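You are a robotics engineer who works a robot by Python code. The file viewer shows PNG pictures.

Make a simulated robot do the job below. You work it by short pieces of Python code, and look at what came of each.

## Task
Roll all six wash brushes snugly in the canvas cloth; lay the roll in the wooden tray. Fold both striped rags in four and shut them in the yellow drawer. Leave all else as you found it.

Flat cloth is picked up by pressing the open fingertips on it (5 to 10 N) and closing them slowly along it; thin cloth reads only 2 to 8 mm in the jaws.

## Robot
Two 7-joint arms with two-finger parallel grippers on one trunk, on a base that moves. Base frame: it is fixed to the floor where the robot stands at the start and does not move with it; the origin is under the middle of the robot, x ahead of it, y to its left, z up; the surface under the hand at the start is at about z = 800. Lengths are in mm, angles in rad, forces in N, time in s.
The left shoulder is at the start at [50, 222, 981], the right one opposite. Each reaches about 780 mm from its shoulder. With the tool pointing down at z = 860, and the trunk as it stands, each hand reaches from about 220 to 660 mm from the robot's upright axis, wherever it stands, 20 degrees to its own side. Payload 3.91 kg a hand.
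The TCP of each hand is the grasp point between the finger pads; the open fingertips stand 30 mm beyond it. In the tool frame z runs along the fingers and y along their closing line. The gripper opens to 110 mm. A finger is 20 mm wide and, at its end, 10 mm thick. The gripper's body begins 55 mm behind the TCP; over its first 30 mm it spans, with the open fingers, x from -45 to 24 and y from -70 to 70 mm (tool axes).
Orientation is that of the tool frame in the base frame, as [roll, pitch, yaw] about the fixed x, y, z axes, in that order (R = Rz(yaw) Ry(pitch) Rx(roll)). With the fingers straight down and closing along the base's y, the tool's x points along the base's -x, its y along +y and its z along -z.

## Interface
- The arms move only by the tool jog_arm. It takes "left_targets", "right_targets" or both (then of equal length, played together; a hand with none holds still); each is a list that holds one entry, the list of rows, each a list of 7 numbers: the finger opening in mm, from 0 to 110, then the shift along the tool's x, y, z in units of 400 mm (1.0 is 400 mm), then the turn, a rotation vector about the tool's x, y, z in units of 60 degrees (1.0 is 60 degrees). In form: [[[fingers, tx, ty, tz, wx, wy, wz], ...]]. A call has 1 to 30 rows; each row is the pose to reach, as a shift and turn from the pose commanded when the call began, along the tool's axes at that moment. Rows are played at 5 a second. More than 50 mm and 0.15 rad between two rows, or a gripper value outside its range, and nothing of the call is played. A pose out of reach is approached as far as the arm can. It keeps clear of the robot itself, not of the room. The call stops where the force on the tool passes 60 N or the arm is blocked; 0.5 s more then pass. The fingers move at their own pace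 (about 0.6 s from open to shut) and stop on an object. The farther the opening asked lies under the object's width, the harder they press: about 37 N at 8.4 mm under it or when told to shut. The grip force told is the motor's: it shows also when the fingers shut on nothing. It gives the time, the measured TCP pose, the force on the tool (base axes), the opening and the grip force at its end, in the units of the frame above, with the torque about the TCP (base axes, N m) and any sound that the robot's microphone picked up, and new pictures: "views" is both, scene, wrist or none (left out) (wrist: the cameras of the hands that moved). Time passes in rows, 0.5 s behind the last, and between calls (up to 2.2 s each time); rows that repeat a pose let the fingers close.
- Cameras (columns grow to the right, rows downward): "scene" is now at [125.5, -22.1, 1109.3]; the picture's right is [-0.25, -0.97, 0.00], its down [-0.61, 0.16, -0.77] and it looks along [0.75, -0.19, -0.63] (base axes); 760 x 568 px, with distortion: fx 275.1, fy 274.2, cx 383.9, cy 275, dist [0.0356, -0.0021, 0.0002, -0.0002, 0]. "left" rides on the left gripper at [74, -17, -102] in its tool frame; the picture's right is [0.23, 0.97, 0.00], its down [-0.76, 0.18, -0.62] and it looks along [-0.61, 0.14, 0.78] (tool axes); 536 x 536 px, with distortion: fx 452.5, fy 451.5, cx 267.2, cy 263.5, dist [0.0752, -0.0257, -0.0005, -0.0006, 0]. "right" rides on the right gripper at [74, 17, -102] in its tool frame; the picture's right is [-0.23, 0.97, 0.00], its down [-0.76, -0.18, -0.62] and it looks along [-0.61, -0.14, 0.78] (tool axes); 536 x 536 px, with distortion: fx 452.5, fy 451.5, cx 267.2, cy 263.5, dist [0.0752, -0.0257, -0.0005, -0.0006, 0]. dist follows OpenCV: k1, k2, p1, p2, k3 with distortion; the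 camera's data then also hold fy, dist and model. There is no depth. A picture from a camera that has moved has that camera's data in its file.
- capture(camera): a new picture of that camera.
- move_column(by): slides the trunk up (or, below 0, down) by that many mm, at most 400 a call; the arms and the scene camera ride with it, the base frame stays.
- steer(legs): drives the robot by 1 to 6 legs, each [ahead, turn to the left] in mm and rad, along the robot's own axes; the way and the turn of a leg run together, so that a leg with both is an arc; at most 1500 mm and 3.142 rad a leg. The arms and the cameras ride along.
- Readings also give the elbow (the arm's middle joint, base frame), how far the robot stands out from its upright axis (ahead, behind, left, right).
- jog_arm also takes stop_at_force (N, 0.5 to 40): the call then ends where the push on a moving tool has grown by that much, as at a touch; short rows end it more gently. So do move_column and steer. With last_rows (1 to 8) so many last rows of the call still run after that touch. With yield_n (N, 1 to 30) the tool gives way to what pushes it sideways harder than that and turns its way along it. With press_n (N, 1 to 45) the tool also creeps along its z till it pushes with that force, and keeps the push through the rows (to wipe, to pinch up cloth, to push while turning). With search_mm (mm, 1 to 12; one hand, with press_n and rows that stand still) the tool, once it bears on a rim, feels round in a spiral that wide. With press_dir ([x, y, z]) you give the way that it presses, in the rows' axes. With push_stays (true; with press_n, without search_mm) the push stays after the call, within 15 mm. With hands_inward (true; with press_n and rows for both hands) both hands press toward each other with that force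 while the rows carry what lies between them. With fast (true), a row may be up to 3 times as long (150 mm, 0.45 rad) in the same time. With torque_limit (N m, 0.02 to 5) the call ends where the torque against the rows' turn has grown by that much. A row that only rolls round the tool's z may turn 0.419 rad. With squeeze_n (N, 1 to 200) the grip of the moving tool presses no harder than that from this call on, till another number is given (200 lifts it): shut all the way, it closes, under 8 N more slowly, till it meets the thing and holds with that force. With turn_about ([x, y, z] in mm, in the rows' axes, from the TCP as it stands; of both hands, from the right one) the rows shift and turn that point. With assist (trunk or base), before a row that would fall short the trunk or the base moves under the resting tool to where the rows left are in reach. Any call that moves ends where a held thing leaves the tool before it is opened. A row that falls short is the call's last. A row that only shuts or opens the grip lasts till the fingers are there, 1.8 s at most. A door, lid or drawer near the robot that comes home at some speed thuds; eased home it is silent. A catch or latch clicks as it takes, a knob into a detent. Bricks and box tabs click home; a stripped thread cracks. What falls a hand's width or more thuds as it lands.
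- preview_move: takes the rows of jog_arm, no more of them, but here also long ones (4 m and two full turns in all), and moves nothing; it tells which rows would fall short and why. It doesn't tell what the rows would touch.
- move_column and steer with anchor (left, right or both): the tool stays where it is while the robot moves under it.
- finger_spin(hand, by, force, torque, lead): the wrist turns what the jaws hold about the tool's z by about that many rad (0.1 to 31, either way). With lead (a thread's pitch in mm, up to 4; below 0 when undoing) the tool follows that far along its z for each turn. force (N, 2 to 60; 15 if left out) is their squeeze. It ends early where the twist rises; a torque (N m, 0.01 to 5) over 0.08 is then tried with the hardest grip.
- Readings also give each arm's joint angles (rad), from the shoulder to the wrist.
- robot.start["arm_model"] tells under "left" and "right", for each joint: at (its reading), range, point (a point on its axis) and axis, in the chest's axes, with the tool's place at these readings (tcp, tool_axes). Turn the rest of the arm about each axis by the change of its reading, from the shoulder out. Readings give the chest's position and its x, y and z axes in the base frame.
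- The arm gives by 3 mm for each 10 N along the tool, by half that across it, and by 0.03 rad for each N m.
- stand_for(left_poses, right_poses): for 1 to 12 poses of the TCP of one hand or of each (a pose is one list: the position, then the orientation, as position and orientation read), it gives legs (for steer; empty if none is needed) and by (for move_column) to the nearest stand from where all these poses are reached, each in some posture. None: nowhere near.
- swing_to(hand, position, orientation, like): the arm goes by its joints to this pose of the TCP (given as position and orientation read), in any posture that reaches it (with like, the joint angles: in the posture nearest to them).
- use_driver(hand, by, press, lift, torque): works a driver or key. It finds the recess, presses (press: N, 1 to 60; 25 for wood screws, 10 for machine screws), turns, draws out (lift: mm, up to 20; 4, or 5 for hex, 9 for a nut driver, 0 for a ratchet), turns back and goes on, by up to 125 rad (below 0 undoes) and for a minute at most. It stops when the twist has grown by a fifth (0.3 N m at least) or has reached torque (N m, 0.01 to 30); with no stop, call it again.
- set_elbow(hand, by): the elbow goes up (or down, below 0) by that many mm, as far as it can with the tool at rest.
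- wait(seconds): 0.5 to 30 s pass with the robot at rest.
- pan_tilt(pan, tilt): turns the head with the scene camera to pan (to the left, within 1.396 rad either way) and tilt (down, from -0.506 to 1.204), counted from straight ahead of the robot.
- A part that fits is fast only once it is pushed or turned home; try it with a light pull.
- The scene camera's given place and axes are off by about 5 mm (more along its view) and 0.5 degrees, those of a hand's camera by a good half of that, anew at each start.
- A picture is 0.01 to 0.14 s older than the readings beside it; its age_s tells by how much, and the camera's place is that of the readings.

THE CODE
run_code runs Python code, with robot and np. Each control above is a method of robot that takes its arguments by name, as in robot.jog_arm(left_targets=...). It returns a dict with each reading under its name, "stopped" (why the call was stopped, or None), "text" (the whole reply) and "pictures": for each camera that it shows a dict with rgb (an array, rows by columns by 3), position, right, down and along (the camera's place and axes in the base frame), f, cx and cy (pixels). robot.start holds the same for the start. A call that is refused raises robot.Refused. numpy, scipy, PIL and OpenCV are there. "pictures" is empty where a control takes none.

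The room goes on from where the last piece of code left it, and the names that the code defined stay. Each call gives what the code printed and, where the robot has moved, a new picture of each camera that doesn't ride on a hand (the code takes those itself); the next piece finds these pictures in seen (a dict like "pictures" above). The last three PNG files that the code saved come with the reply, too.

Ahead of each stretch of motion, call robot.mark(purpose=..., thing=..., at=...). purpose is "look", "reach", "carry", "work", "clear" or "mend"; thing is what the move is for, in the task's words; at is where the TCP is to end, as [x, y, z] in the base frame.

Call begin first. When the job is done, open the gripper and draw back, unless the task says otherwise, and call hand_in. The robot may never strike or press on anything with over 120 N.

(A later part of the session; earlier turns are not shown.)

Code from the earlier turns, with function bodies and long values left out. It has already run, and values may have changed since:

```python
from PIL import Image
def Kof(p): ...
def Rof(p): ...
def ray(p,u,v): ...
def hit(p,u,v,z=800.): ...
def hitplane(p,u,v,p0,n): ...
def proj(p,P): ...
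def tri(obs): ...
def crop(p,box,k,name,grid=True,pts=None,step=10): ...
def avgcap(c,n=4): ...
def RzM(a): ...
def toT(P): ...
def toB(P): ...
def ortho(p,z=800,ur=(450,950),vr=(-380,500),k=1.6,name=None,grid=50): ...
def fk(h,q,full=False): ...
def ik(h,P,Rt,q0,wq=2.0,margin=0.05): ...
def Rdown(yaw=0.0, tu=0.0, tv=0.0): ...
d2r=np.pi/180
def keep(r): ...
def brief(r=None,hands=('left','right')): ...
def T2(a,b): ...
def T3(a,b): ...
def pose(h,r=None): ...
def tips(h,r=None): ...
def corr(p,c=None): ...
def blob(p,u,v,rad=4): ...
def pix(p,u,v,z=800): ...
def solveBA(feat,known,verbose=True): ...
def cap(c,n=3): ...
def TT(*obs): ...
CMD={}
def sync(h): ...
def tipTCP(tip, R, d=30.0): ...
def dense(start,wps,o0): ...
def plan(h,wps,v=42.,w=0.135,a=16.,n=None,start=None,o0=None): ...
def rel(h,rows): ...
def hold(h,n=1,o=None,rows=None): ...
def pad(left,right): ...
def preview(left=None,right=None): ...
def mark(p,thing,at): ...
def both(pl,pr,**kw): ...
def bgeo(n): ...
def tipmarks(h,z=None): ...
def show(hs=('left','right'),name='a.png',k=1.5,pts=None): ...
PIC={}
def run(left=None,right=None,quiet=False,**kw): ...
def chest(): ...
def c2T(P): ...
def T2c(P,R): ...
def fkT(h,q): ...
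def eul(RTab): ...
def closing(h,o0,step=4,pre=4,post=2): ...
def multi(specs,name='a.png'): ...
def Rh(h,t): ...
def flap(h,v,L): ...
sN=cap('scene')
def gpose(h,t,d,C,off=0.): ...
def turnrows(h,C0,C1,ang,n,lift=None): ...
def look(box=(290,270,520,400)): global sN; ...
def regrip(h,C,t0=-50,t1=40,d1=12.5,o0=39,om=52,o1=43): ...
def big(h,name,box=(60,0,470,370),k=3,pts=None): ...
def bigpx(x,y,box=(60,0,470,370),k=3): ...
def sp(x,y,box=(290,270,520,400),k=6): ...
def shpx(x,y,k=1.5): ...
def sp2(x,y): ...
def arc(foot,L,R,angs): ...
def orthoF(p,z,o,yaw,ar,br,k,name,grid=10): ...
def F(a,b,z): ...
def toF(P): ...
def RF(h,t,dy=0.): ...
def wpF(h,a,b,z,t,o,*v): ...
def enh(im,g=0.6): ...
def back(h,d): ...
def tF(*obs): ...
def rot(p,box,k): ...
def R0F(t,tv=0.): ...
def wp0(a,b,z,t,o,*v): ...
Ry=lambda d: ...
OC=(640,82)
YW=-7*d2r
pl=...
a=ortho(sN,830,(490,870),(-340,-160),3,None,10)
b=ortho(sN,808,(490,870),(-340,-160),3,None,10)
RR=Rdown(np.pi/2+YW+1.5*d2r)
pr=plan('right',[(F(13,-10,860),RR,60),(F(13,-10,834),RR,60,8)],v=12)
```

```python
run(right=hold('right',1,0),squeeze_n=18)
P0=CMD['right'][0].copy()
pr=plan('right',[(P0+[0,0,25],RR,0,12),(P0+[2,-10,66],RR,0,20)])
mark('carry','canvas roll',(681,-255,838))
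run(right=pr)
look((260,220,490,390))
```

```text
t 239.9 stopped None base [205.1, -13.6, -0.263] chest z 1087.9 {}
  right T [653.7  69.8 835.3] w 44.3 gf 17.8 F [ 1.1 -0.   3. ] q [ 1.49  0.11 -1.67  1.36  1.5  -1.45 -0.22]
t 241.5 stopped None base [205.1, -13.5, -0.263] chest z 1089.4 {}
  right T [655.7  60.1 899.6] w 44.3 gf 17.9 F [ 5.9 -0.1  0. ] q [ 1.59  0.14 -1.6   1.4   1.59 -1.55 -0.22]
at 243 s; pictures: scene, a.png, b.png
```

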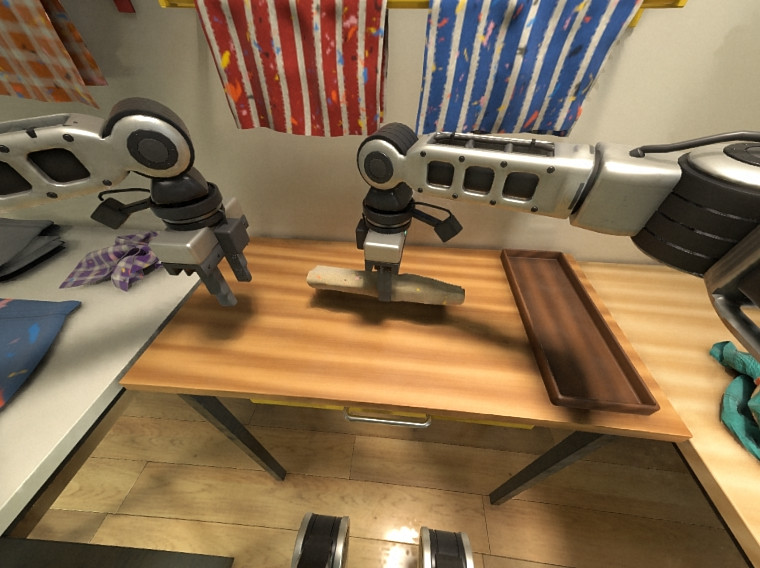

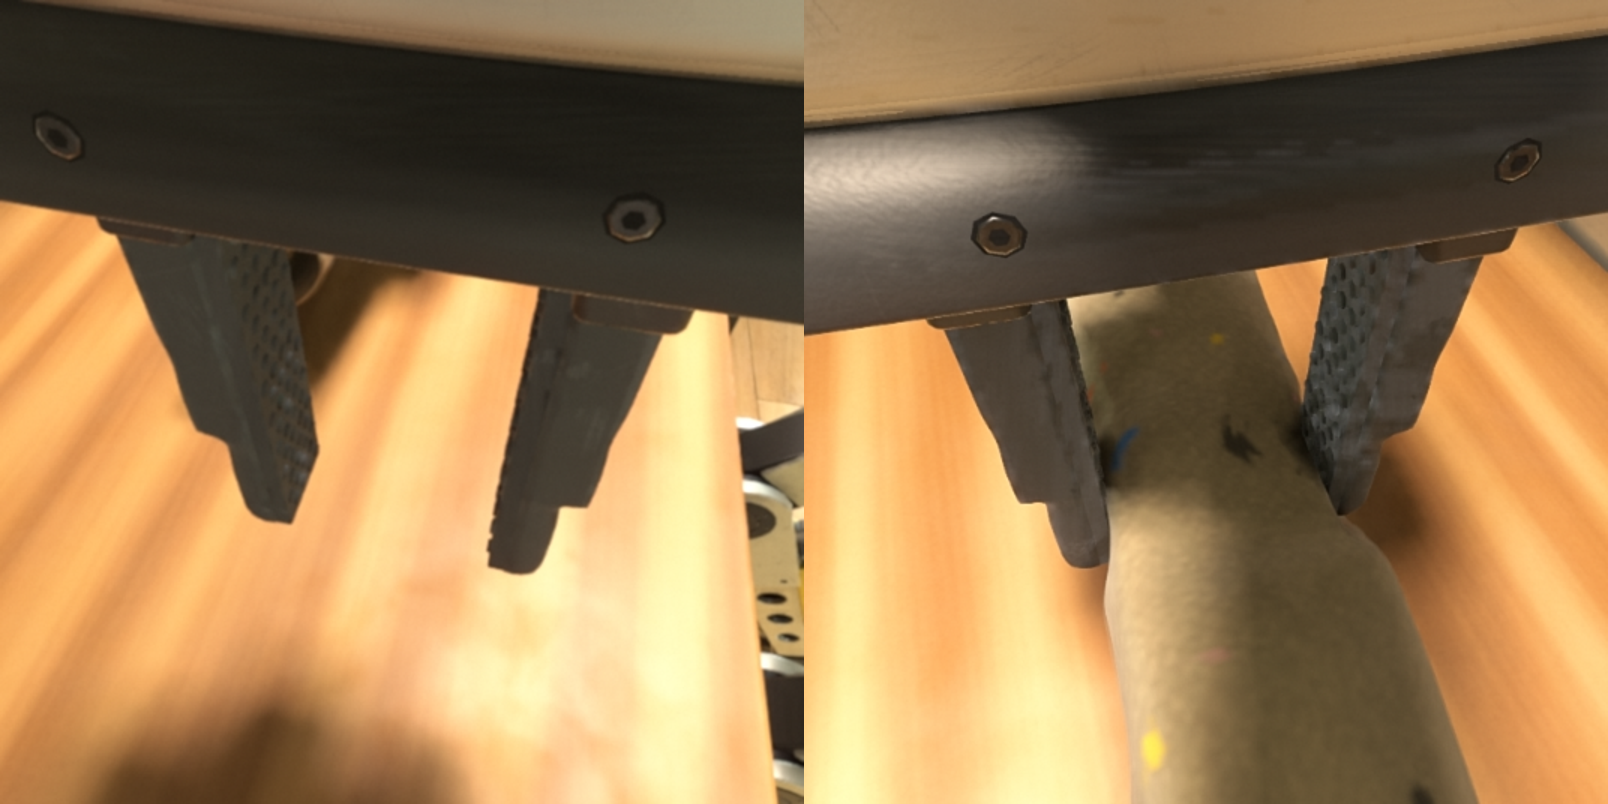

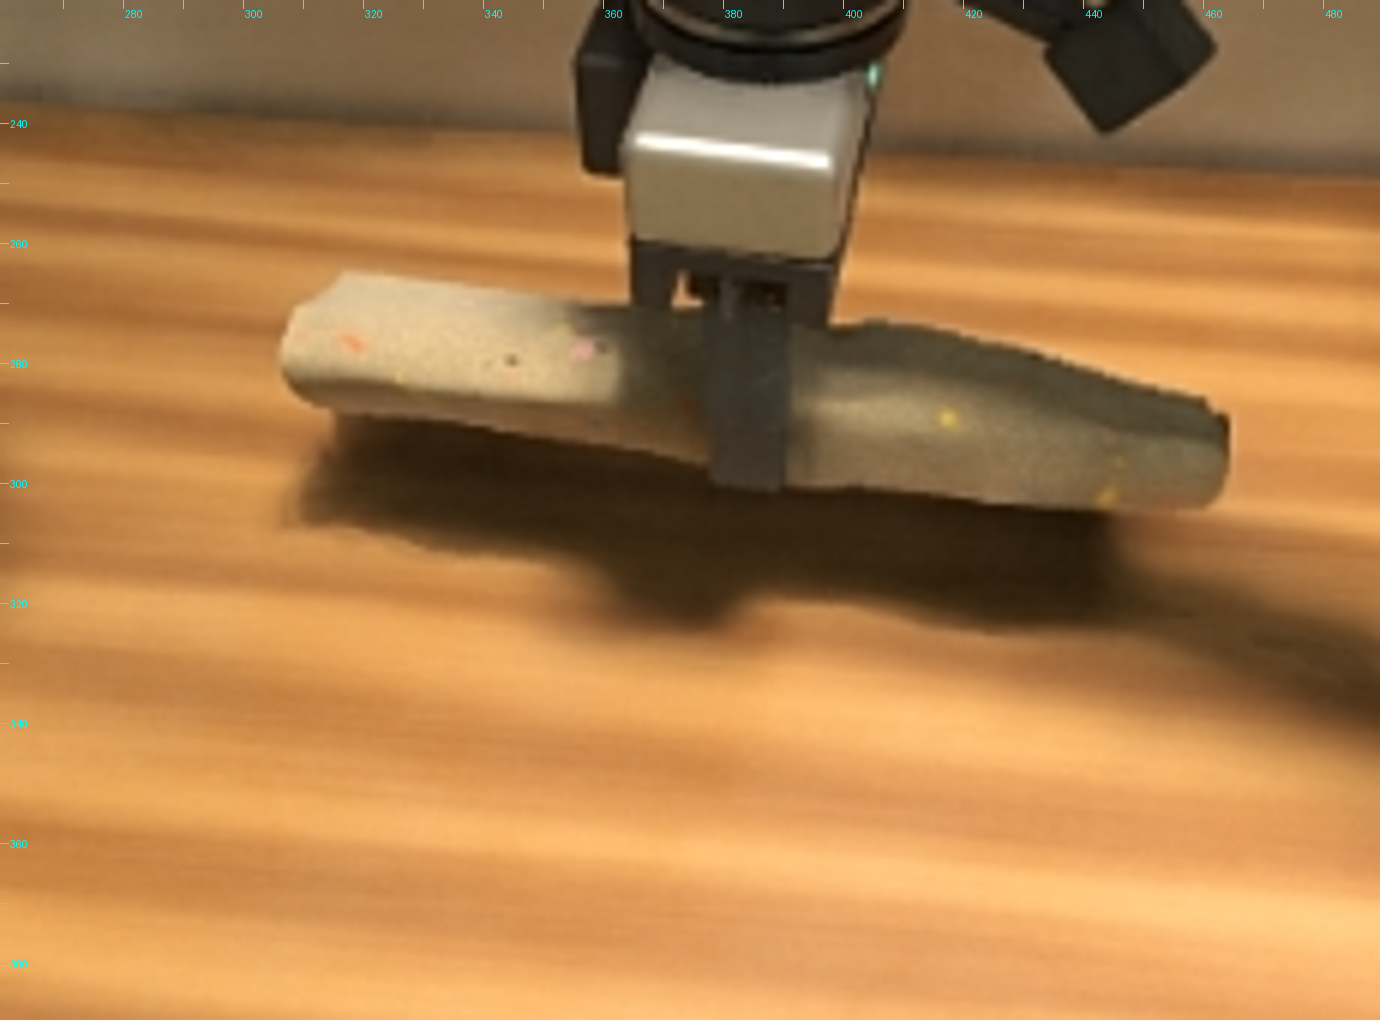

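```python
R00=Rdown(0.)
pr=plan('right',[((660,-20,918),Rdown(55*d2r),0),((670,-140,920),Rdown(10*d2r),0),((672,-198,904),R00,0)],v=30,w=0.11)
preview(right=pr)
run(right=pr)
look((450,220,680,430))
```

```text
16 rows: every row is in reach
t 246.5 stopped None base [205.0, -13.5, -0.263] chest z 1085.2 {}
  right T [ 672.8 -198.6  904.5] w 43.4 gf 18.2 F [-0.4 -0.1 -0.6] q [ 1.63  0.84 -1.62  1.66  1.61 -1.56  0.81]
at 248 s; pictures: scene, a.png, b.png
```

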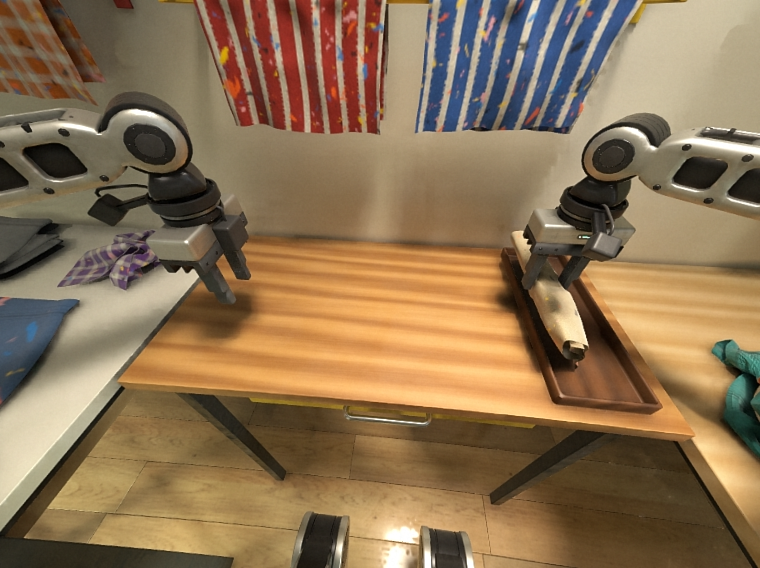

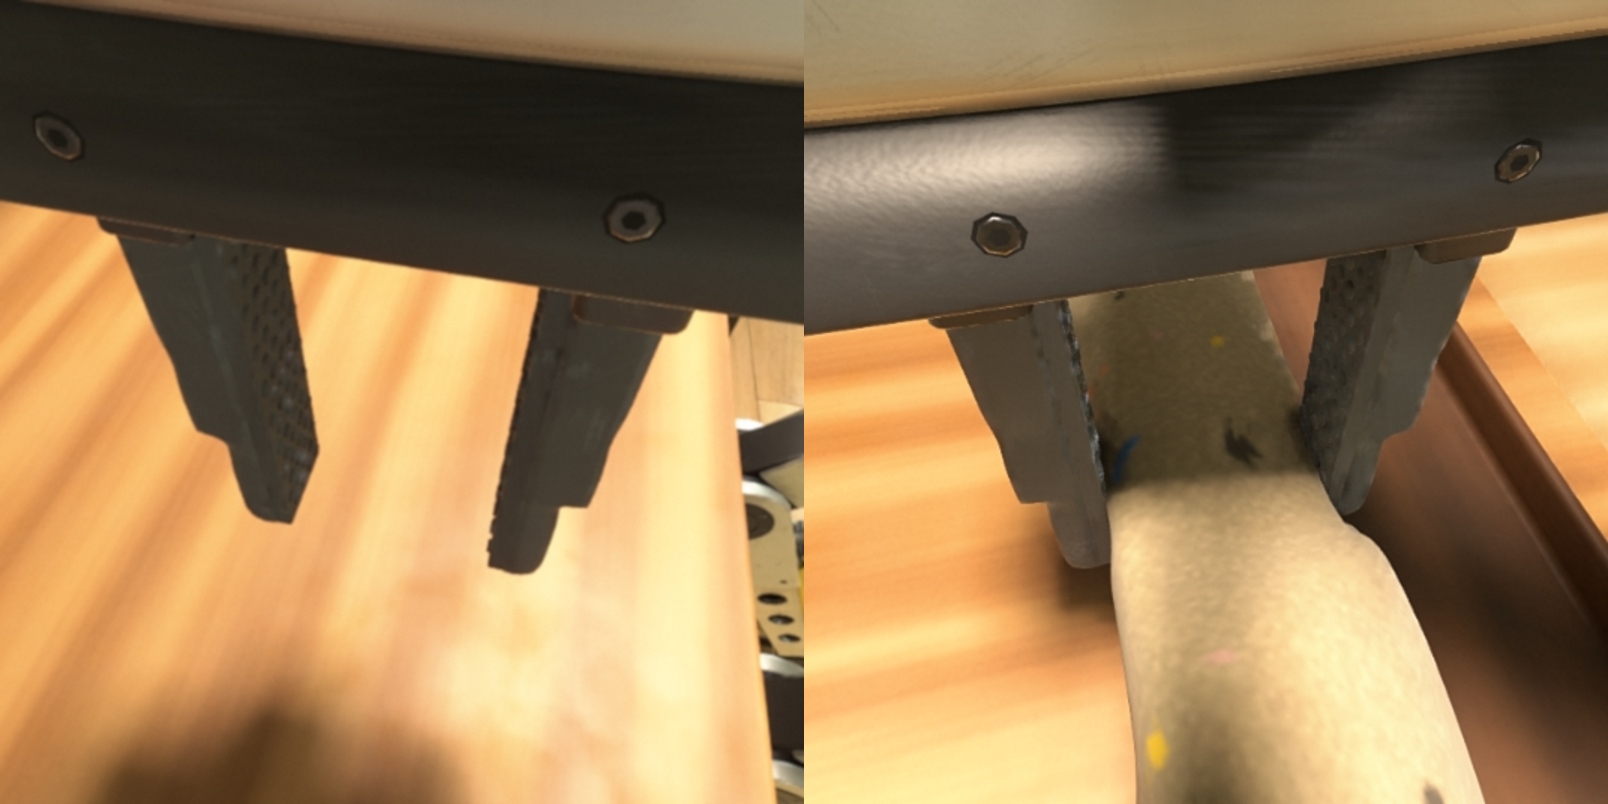

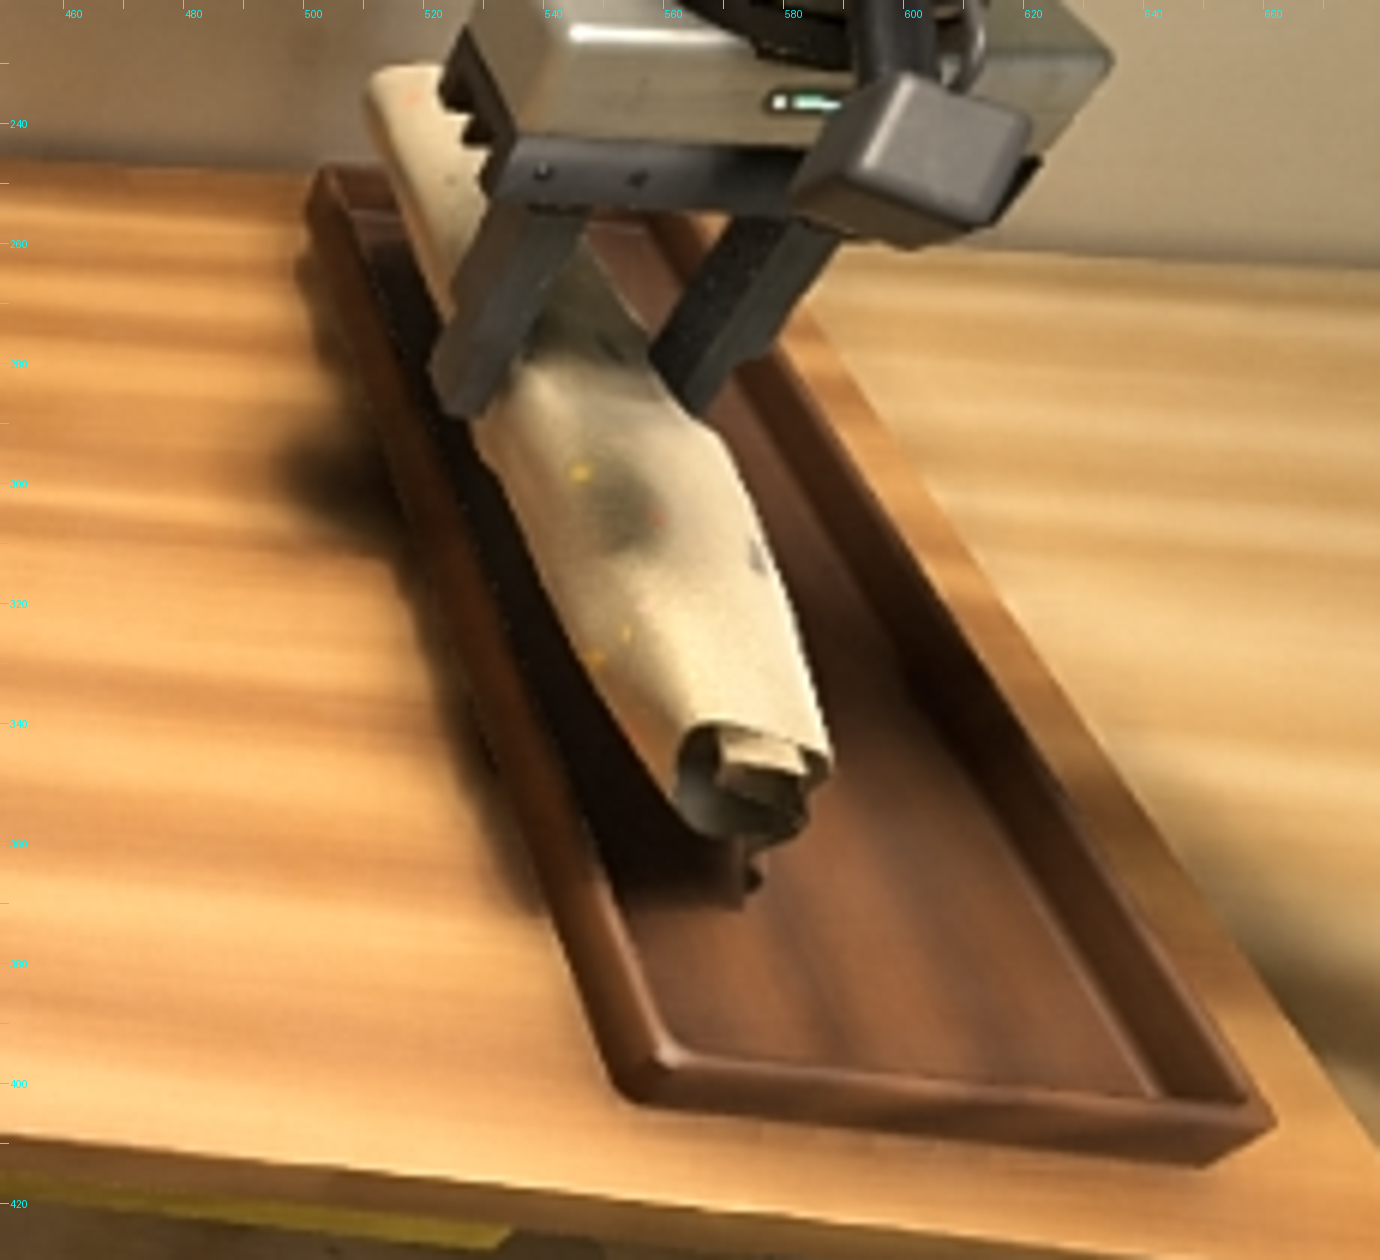

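```python
pr=plan('right',[((672,-204,886),R00,0),((672,-224,869),R00,0),((672,-248,854),R00,0),((672,-263,844),R00,0),((672,-264,840),R00,0,4)],v=12)
run(right=pr)
look((450,220,680,430))
```

```text
t 250.1 stopped None base [205.0, -13.5, -0.263] chest z 1088.0 {}
  right T [ 673.1 -264.7  842.7] w 43.4 gf 18.3 F [-0.9 -0.5  4.1] q [ 1.52  0.97 -1.68  1.6   1.53 -1.42  0.64]
at 251 s; pictures: scene, a.png, b.png
```

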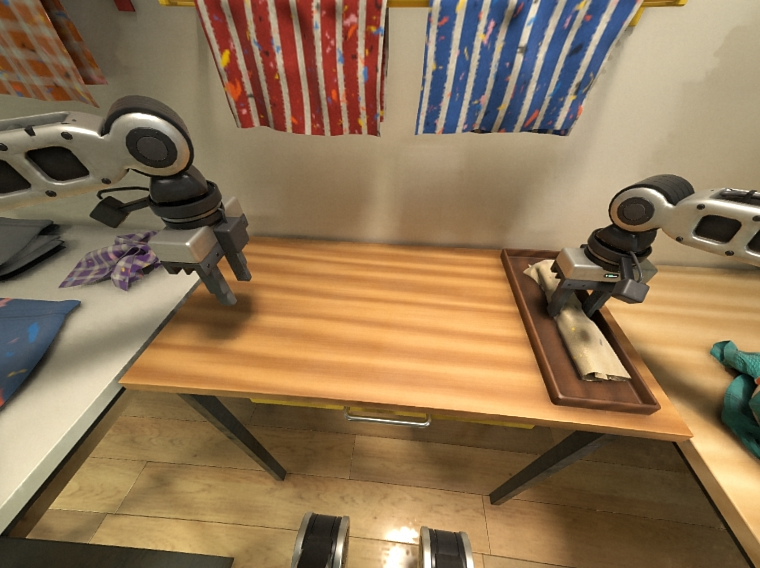

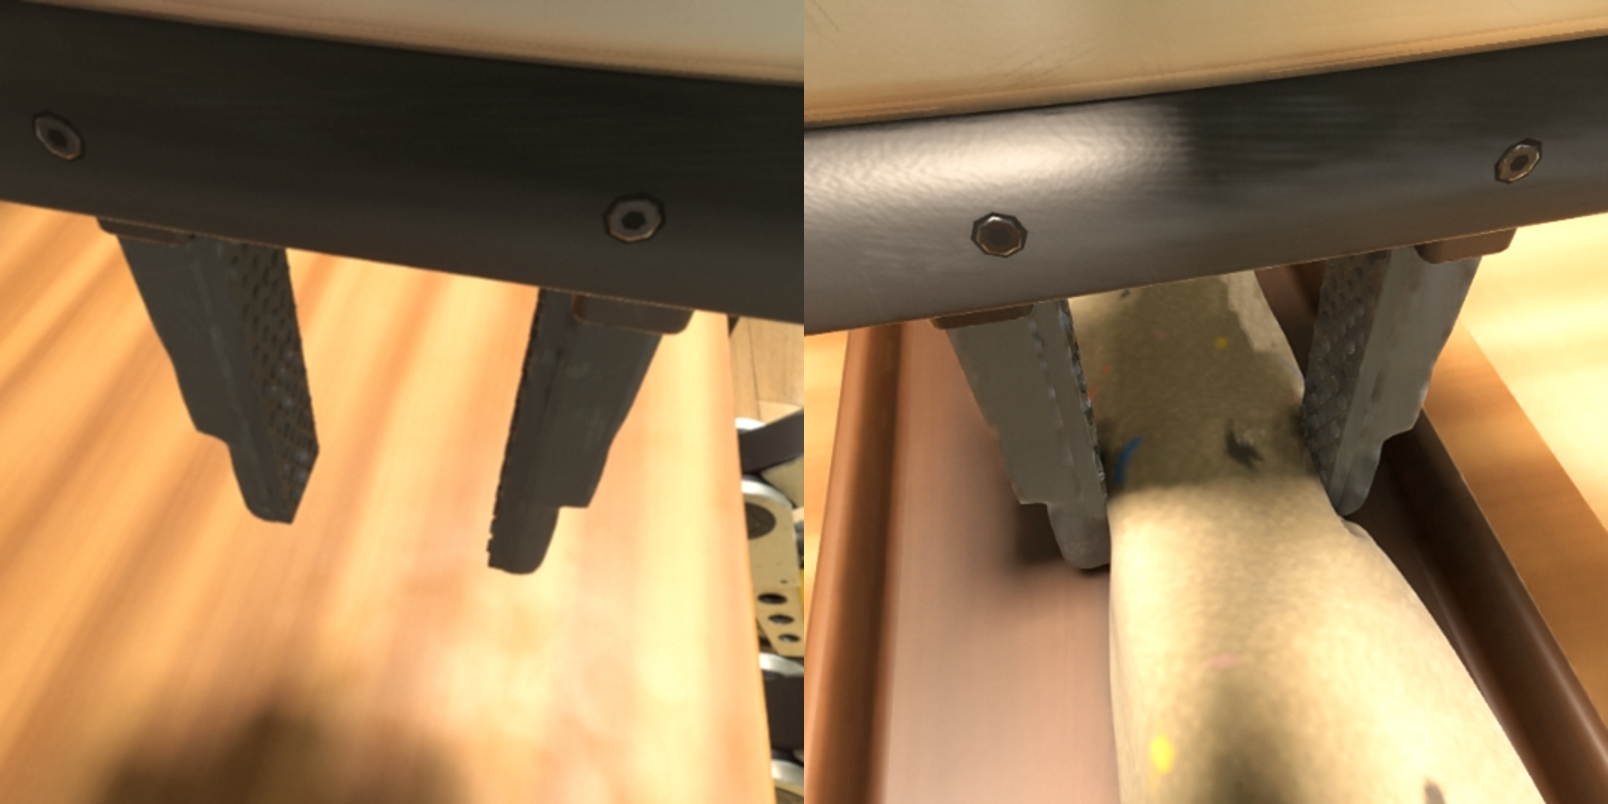

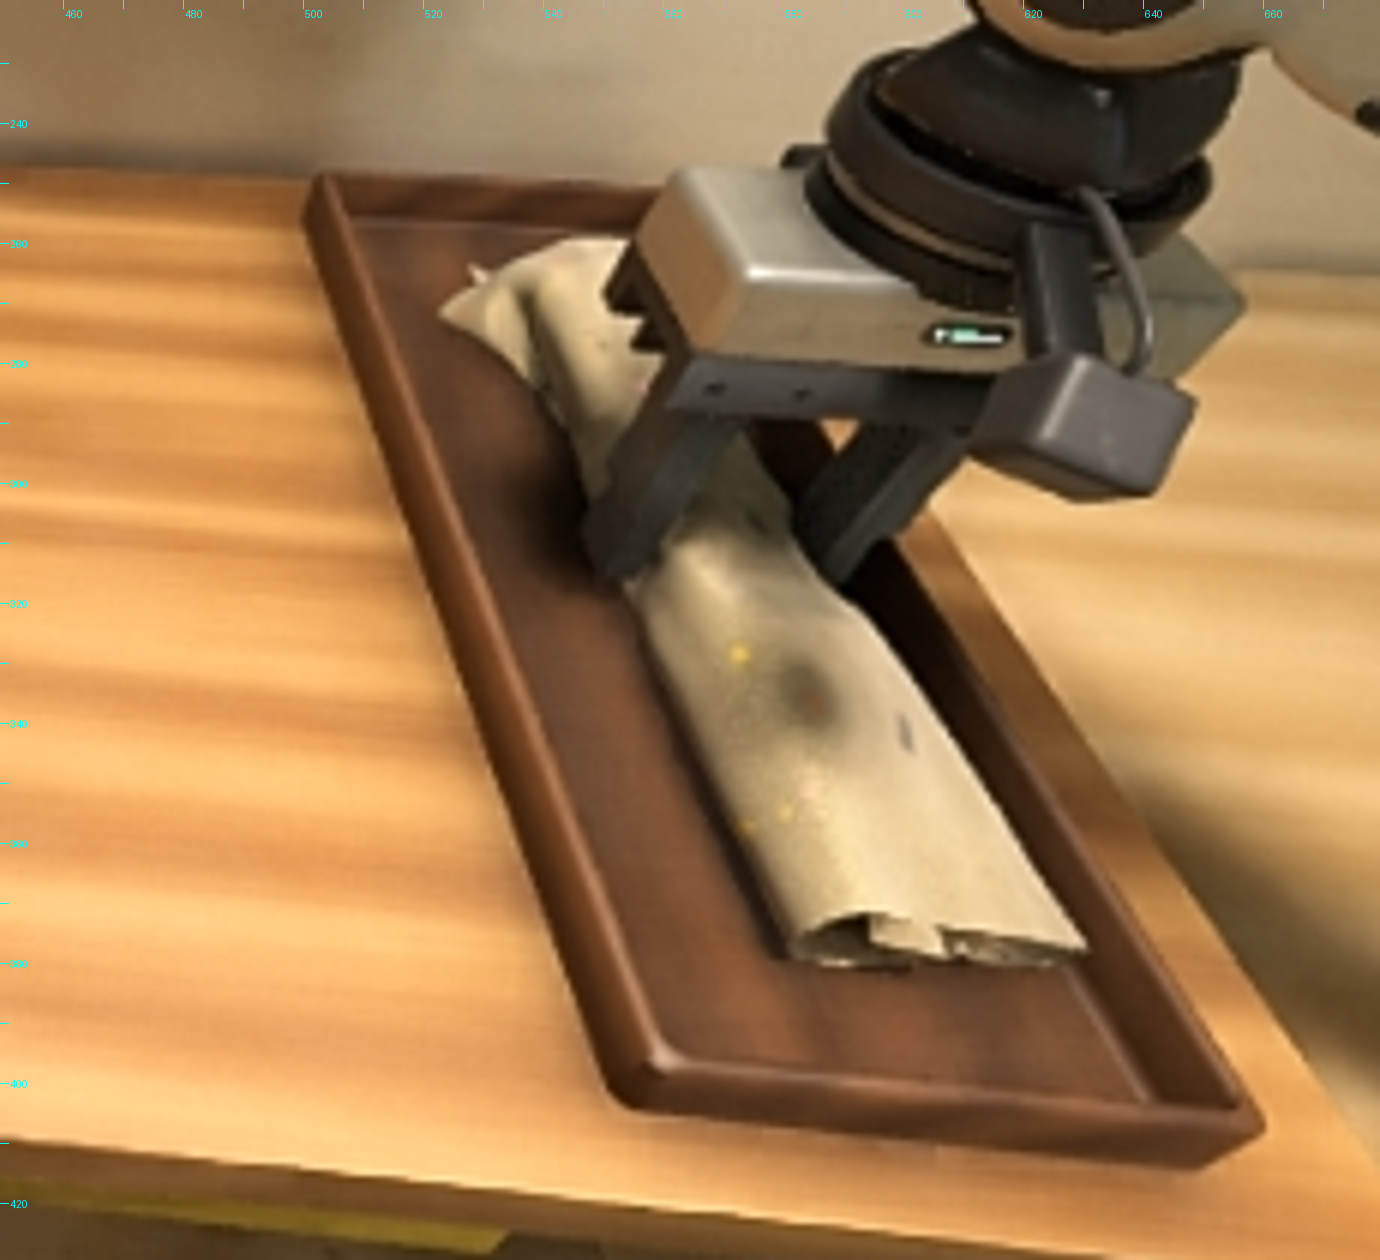

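```python
a=ortho(sN,812,(500,860),(-340,-170),3,None,10); b=ortho(PIC['right'],815,(500,860),(-340,-170),3,None,10)
Image.fromarray(np.hstack([a,b])).save('a.png')
crop(sN,(560,345,650,400),14,'b.png'); crop(sN,(505,245,595,315),12,'c.png')
for nm,x,y,z in [('near L',790,945,809),('near R',1087,948,812),('near R2',1087,948,822),('inner L',870,918,828),('inner R',945,945,822),('far corner',441,315,807),('far top',560,241,828)]:
    print(nm,toT(hit(sN,*sp(x,y,(450,220,680,430)),z)).round(0))
```

```text
near L [ 551. -241.  809.]
near R [ 557. -310.  812.]
near R2 [ 551. -301.  822.]
inner L [ 550. -249.  828.]
inner R [ 548. -268.  822.]
far corner [ 786. -222.  807.]
far top [ 806. -260.  828.]
at 251 s; pictures: a.png, b.png, c.png
```

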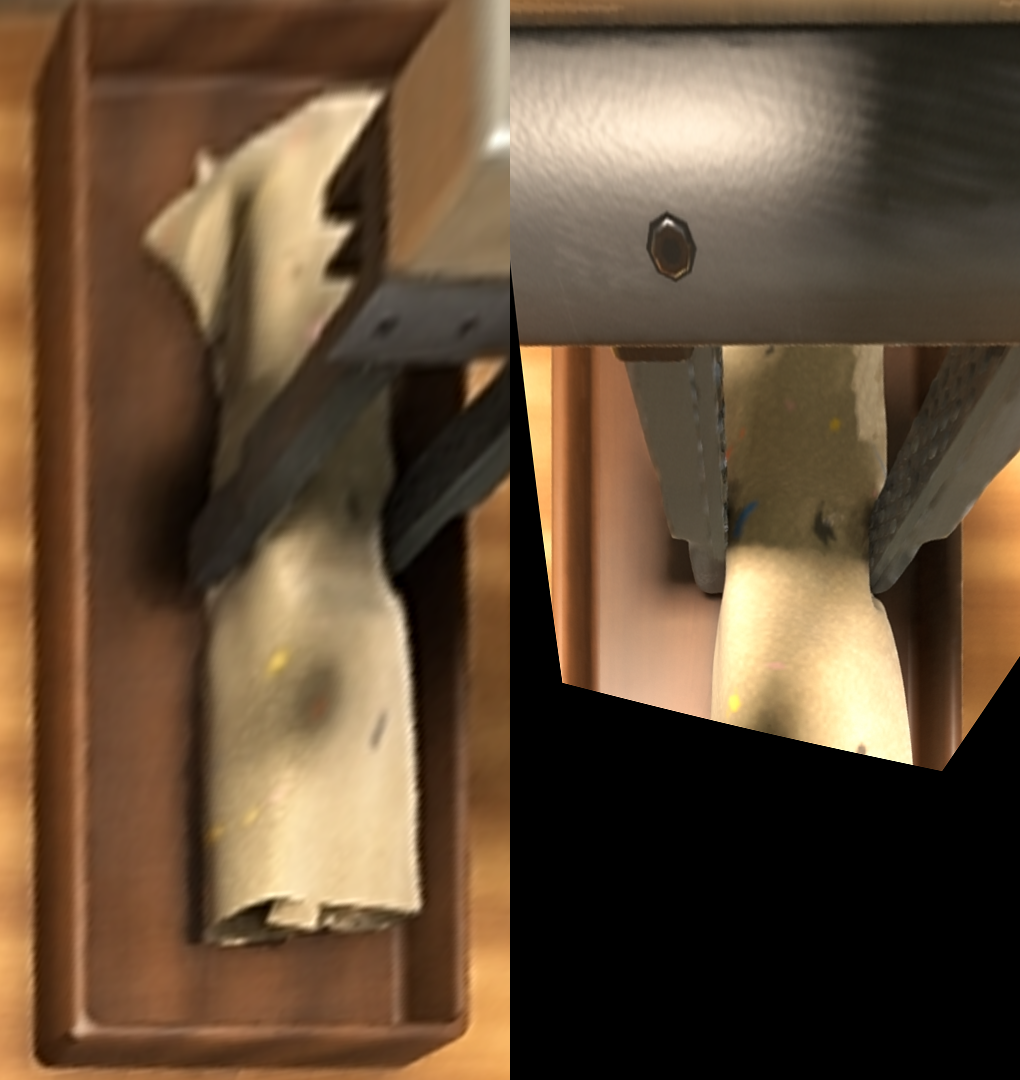

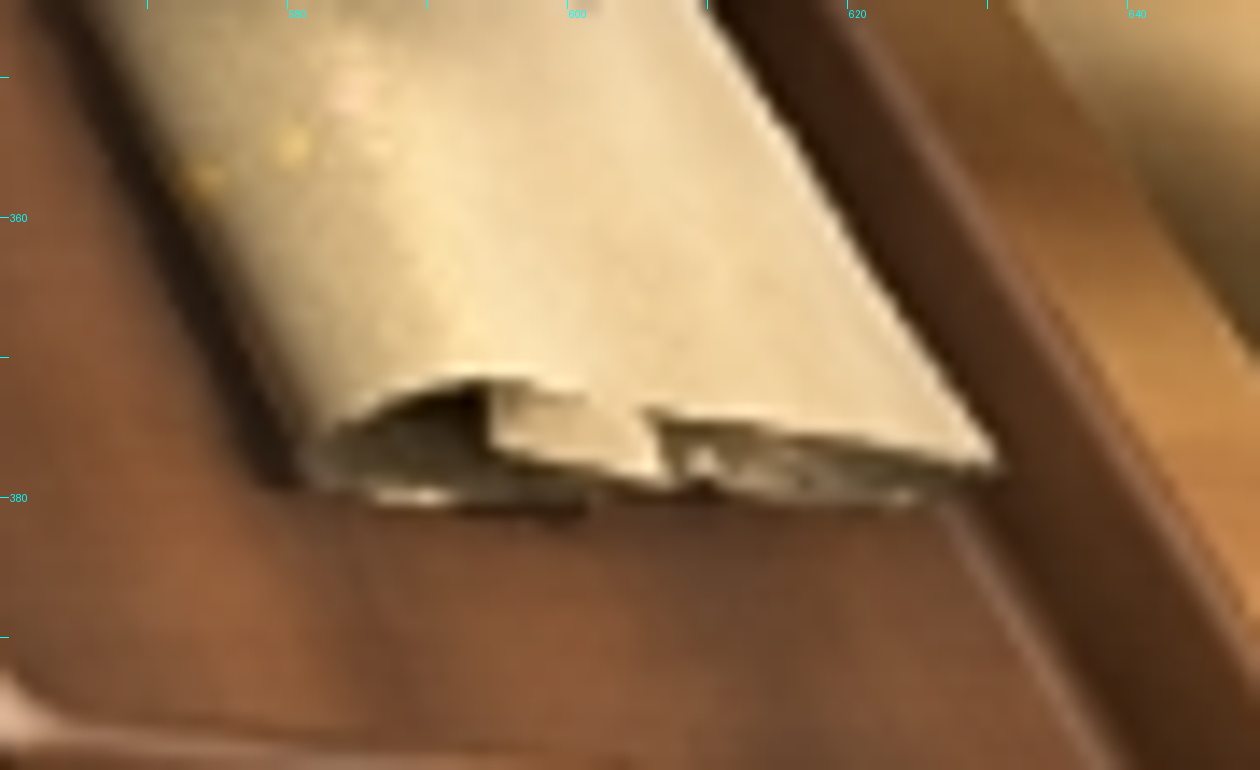

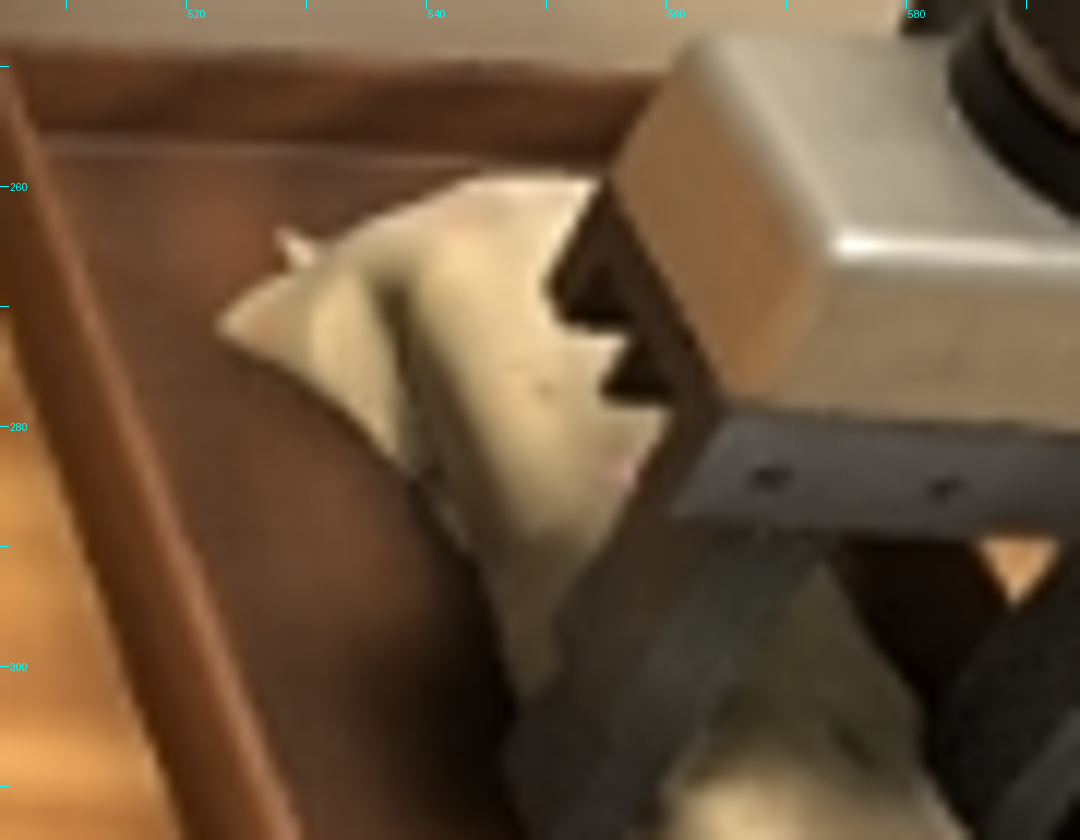

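```python
mark('mend','canvas roll',(672,-262,852))
run(right=plan('right',[((672,-262,853),R00,0)],v=6))
sN=cap('scene'); crop(sN,(450,220,680,430),6,'b.png')
```

```text
t 252.4 stopped None base [205.0, -13.5, -0.263] chest z 1087.9 {}
  right T [ 672.5 -262.8  853.6] w 43.4 gf 17.4 F [-1.7 -0.6 -1.4] q [ 1.53  0.97 -1.66  1.61  1.54 -1.45  0.64]
at 252 s; pictures: scene, b.png
```

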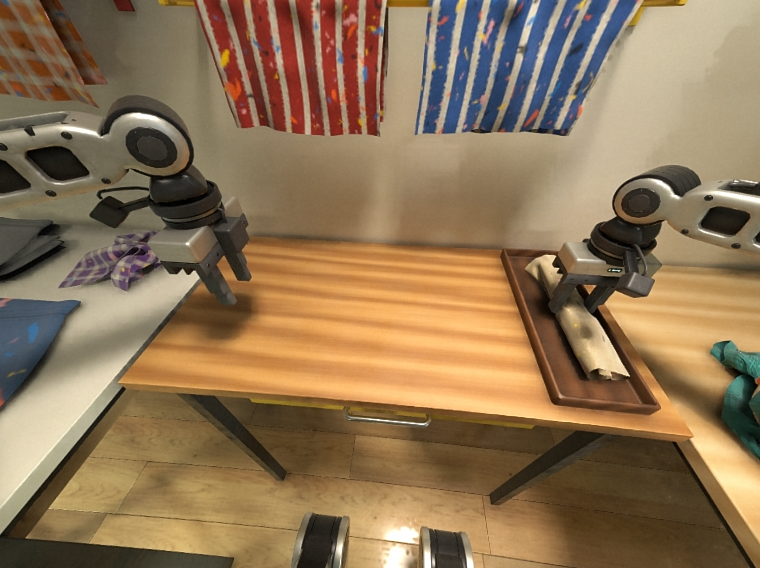

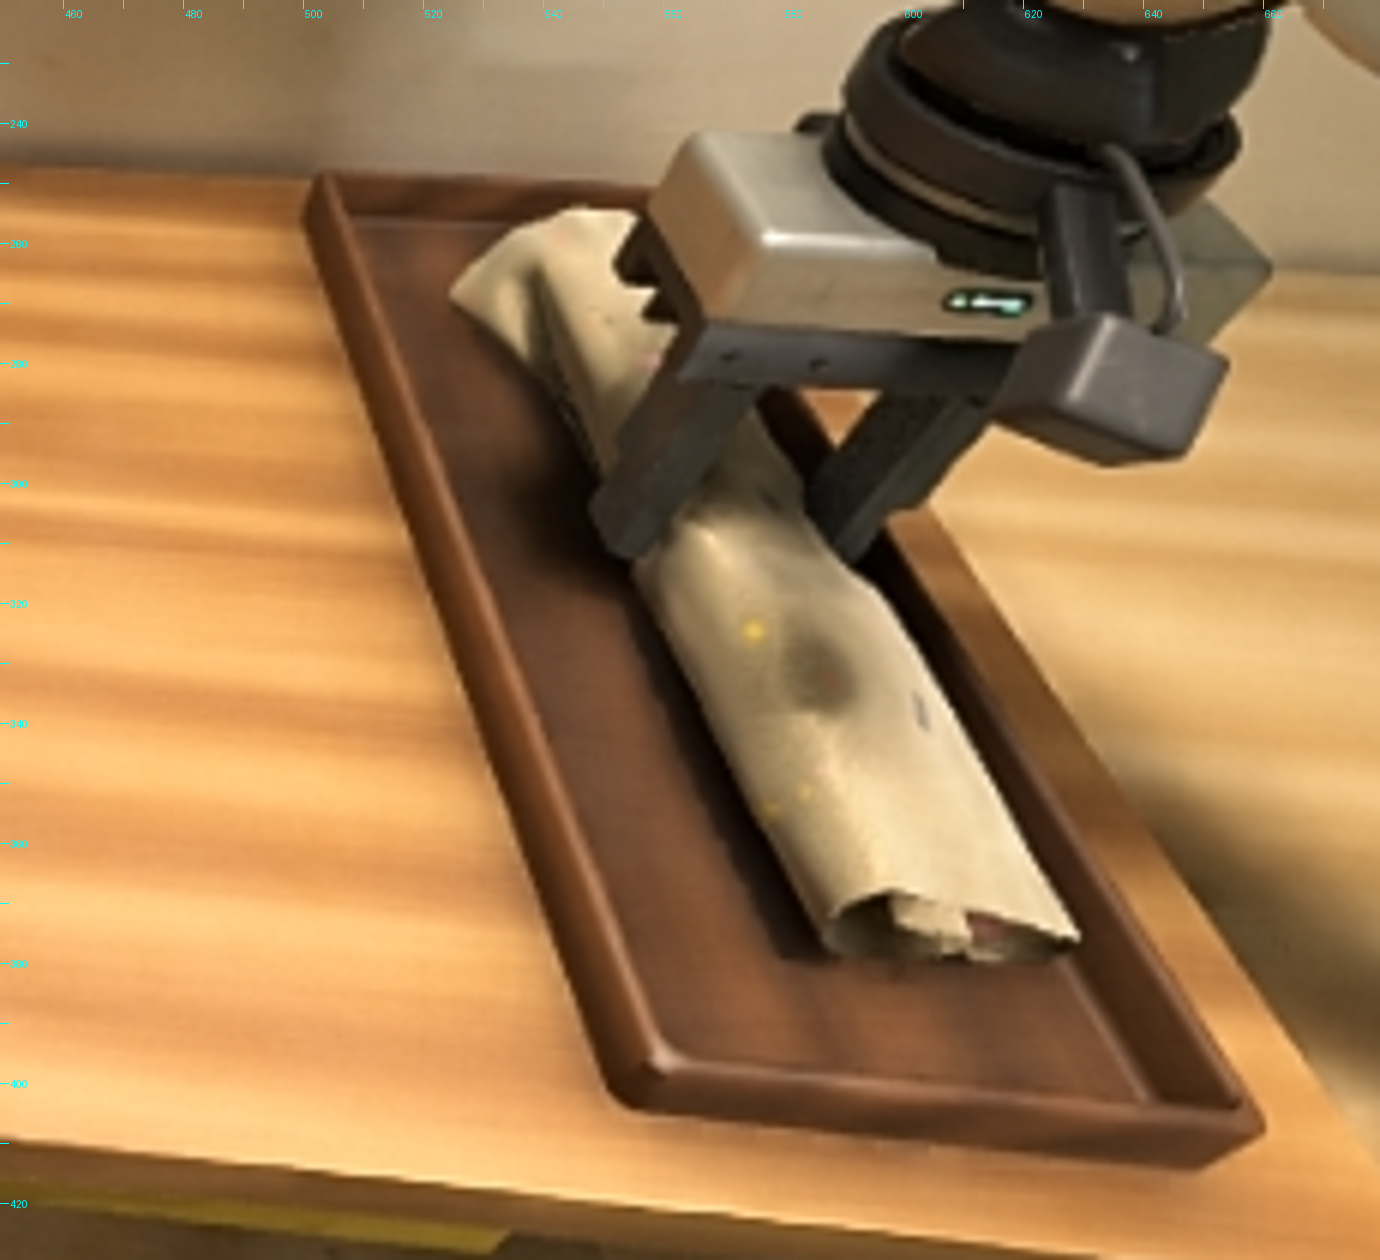

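```python
mark('carry','canvas roll',(672,-264,842))
run(right=plan('right',[((672,-265,842.5),R00,0)],v=5))
mark('clear','canvas roll',(640,-250,930))
run(right=hold('right',1,58),quiet=True)
pr=plan('right',[((672,-265,875),R00,58,18),((620,-262,935),R00,58)])
run(right=pr)
look((450,220,680,430))
```

```text
t 253.5 stopped None base [205.0, -13.5, -0.263] chest z 1087.9 {}
  right T [ 673.1 -265.2  843.5] w 43.4 gf 18.0 F [-2.3  0.   1. ] q [ 1.51  0.97 -1.67  1.6   1.53 -1.43  0.63]
t 256.0 stopped None base [205.0, -13.5, -0.263] chest z 1086.6 {}
  right T [ 620.5 -262.5  935.6] w 57.4 gf 0.1 F [-1.  -0.1 -0.2] q [ 1.71  1.11 -1.61  1.86  1.65 -1.63  0.74]
at 256 s; pictures: scene, a.png, b.png
```

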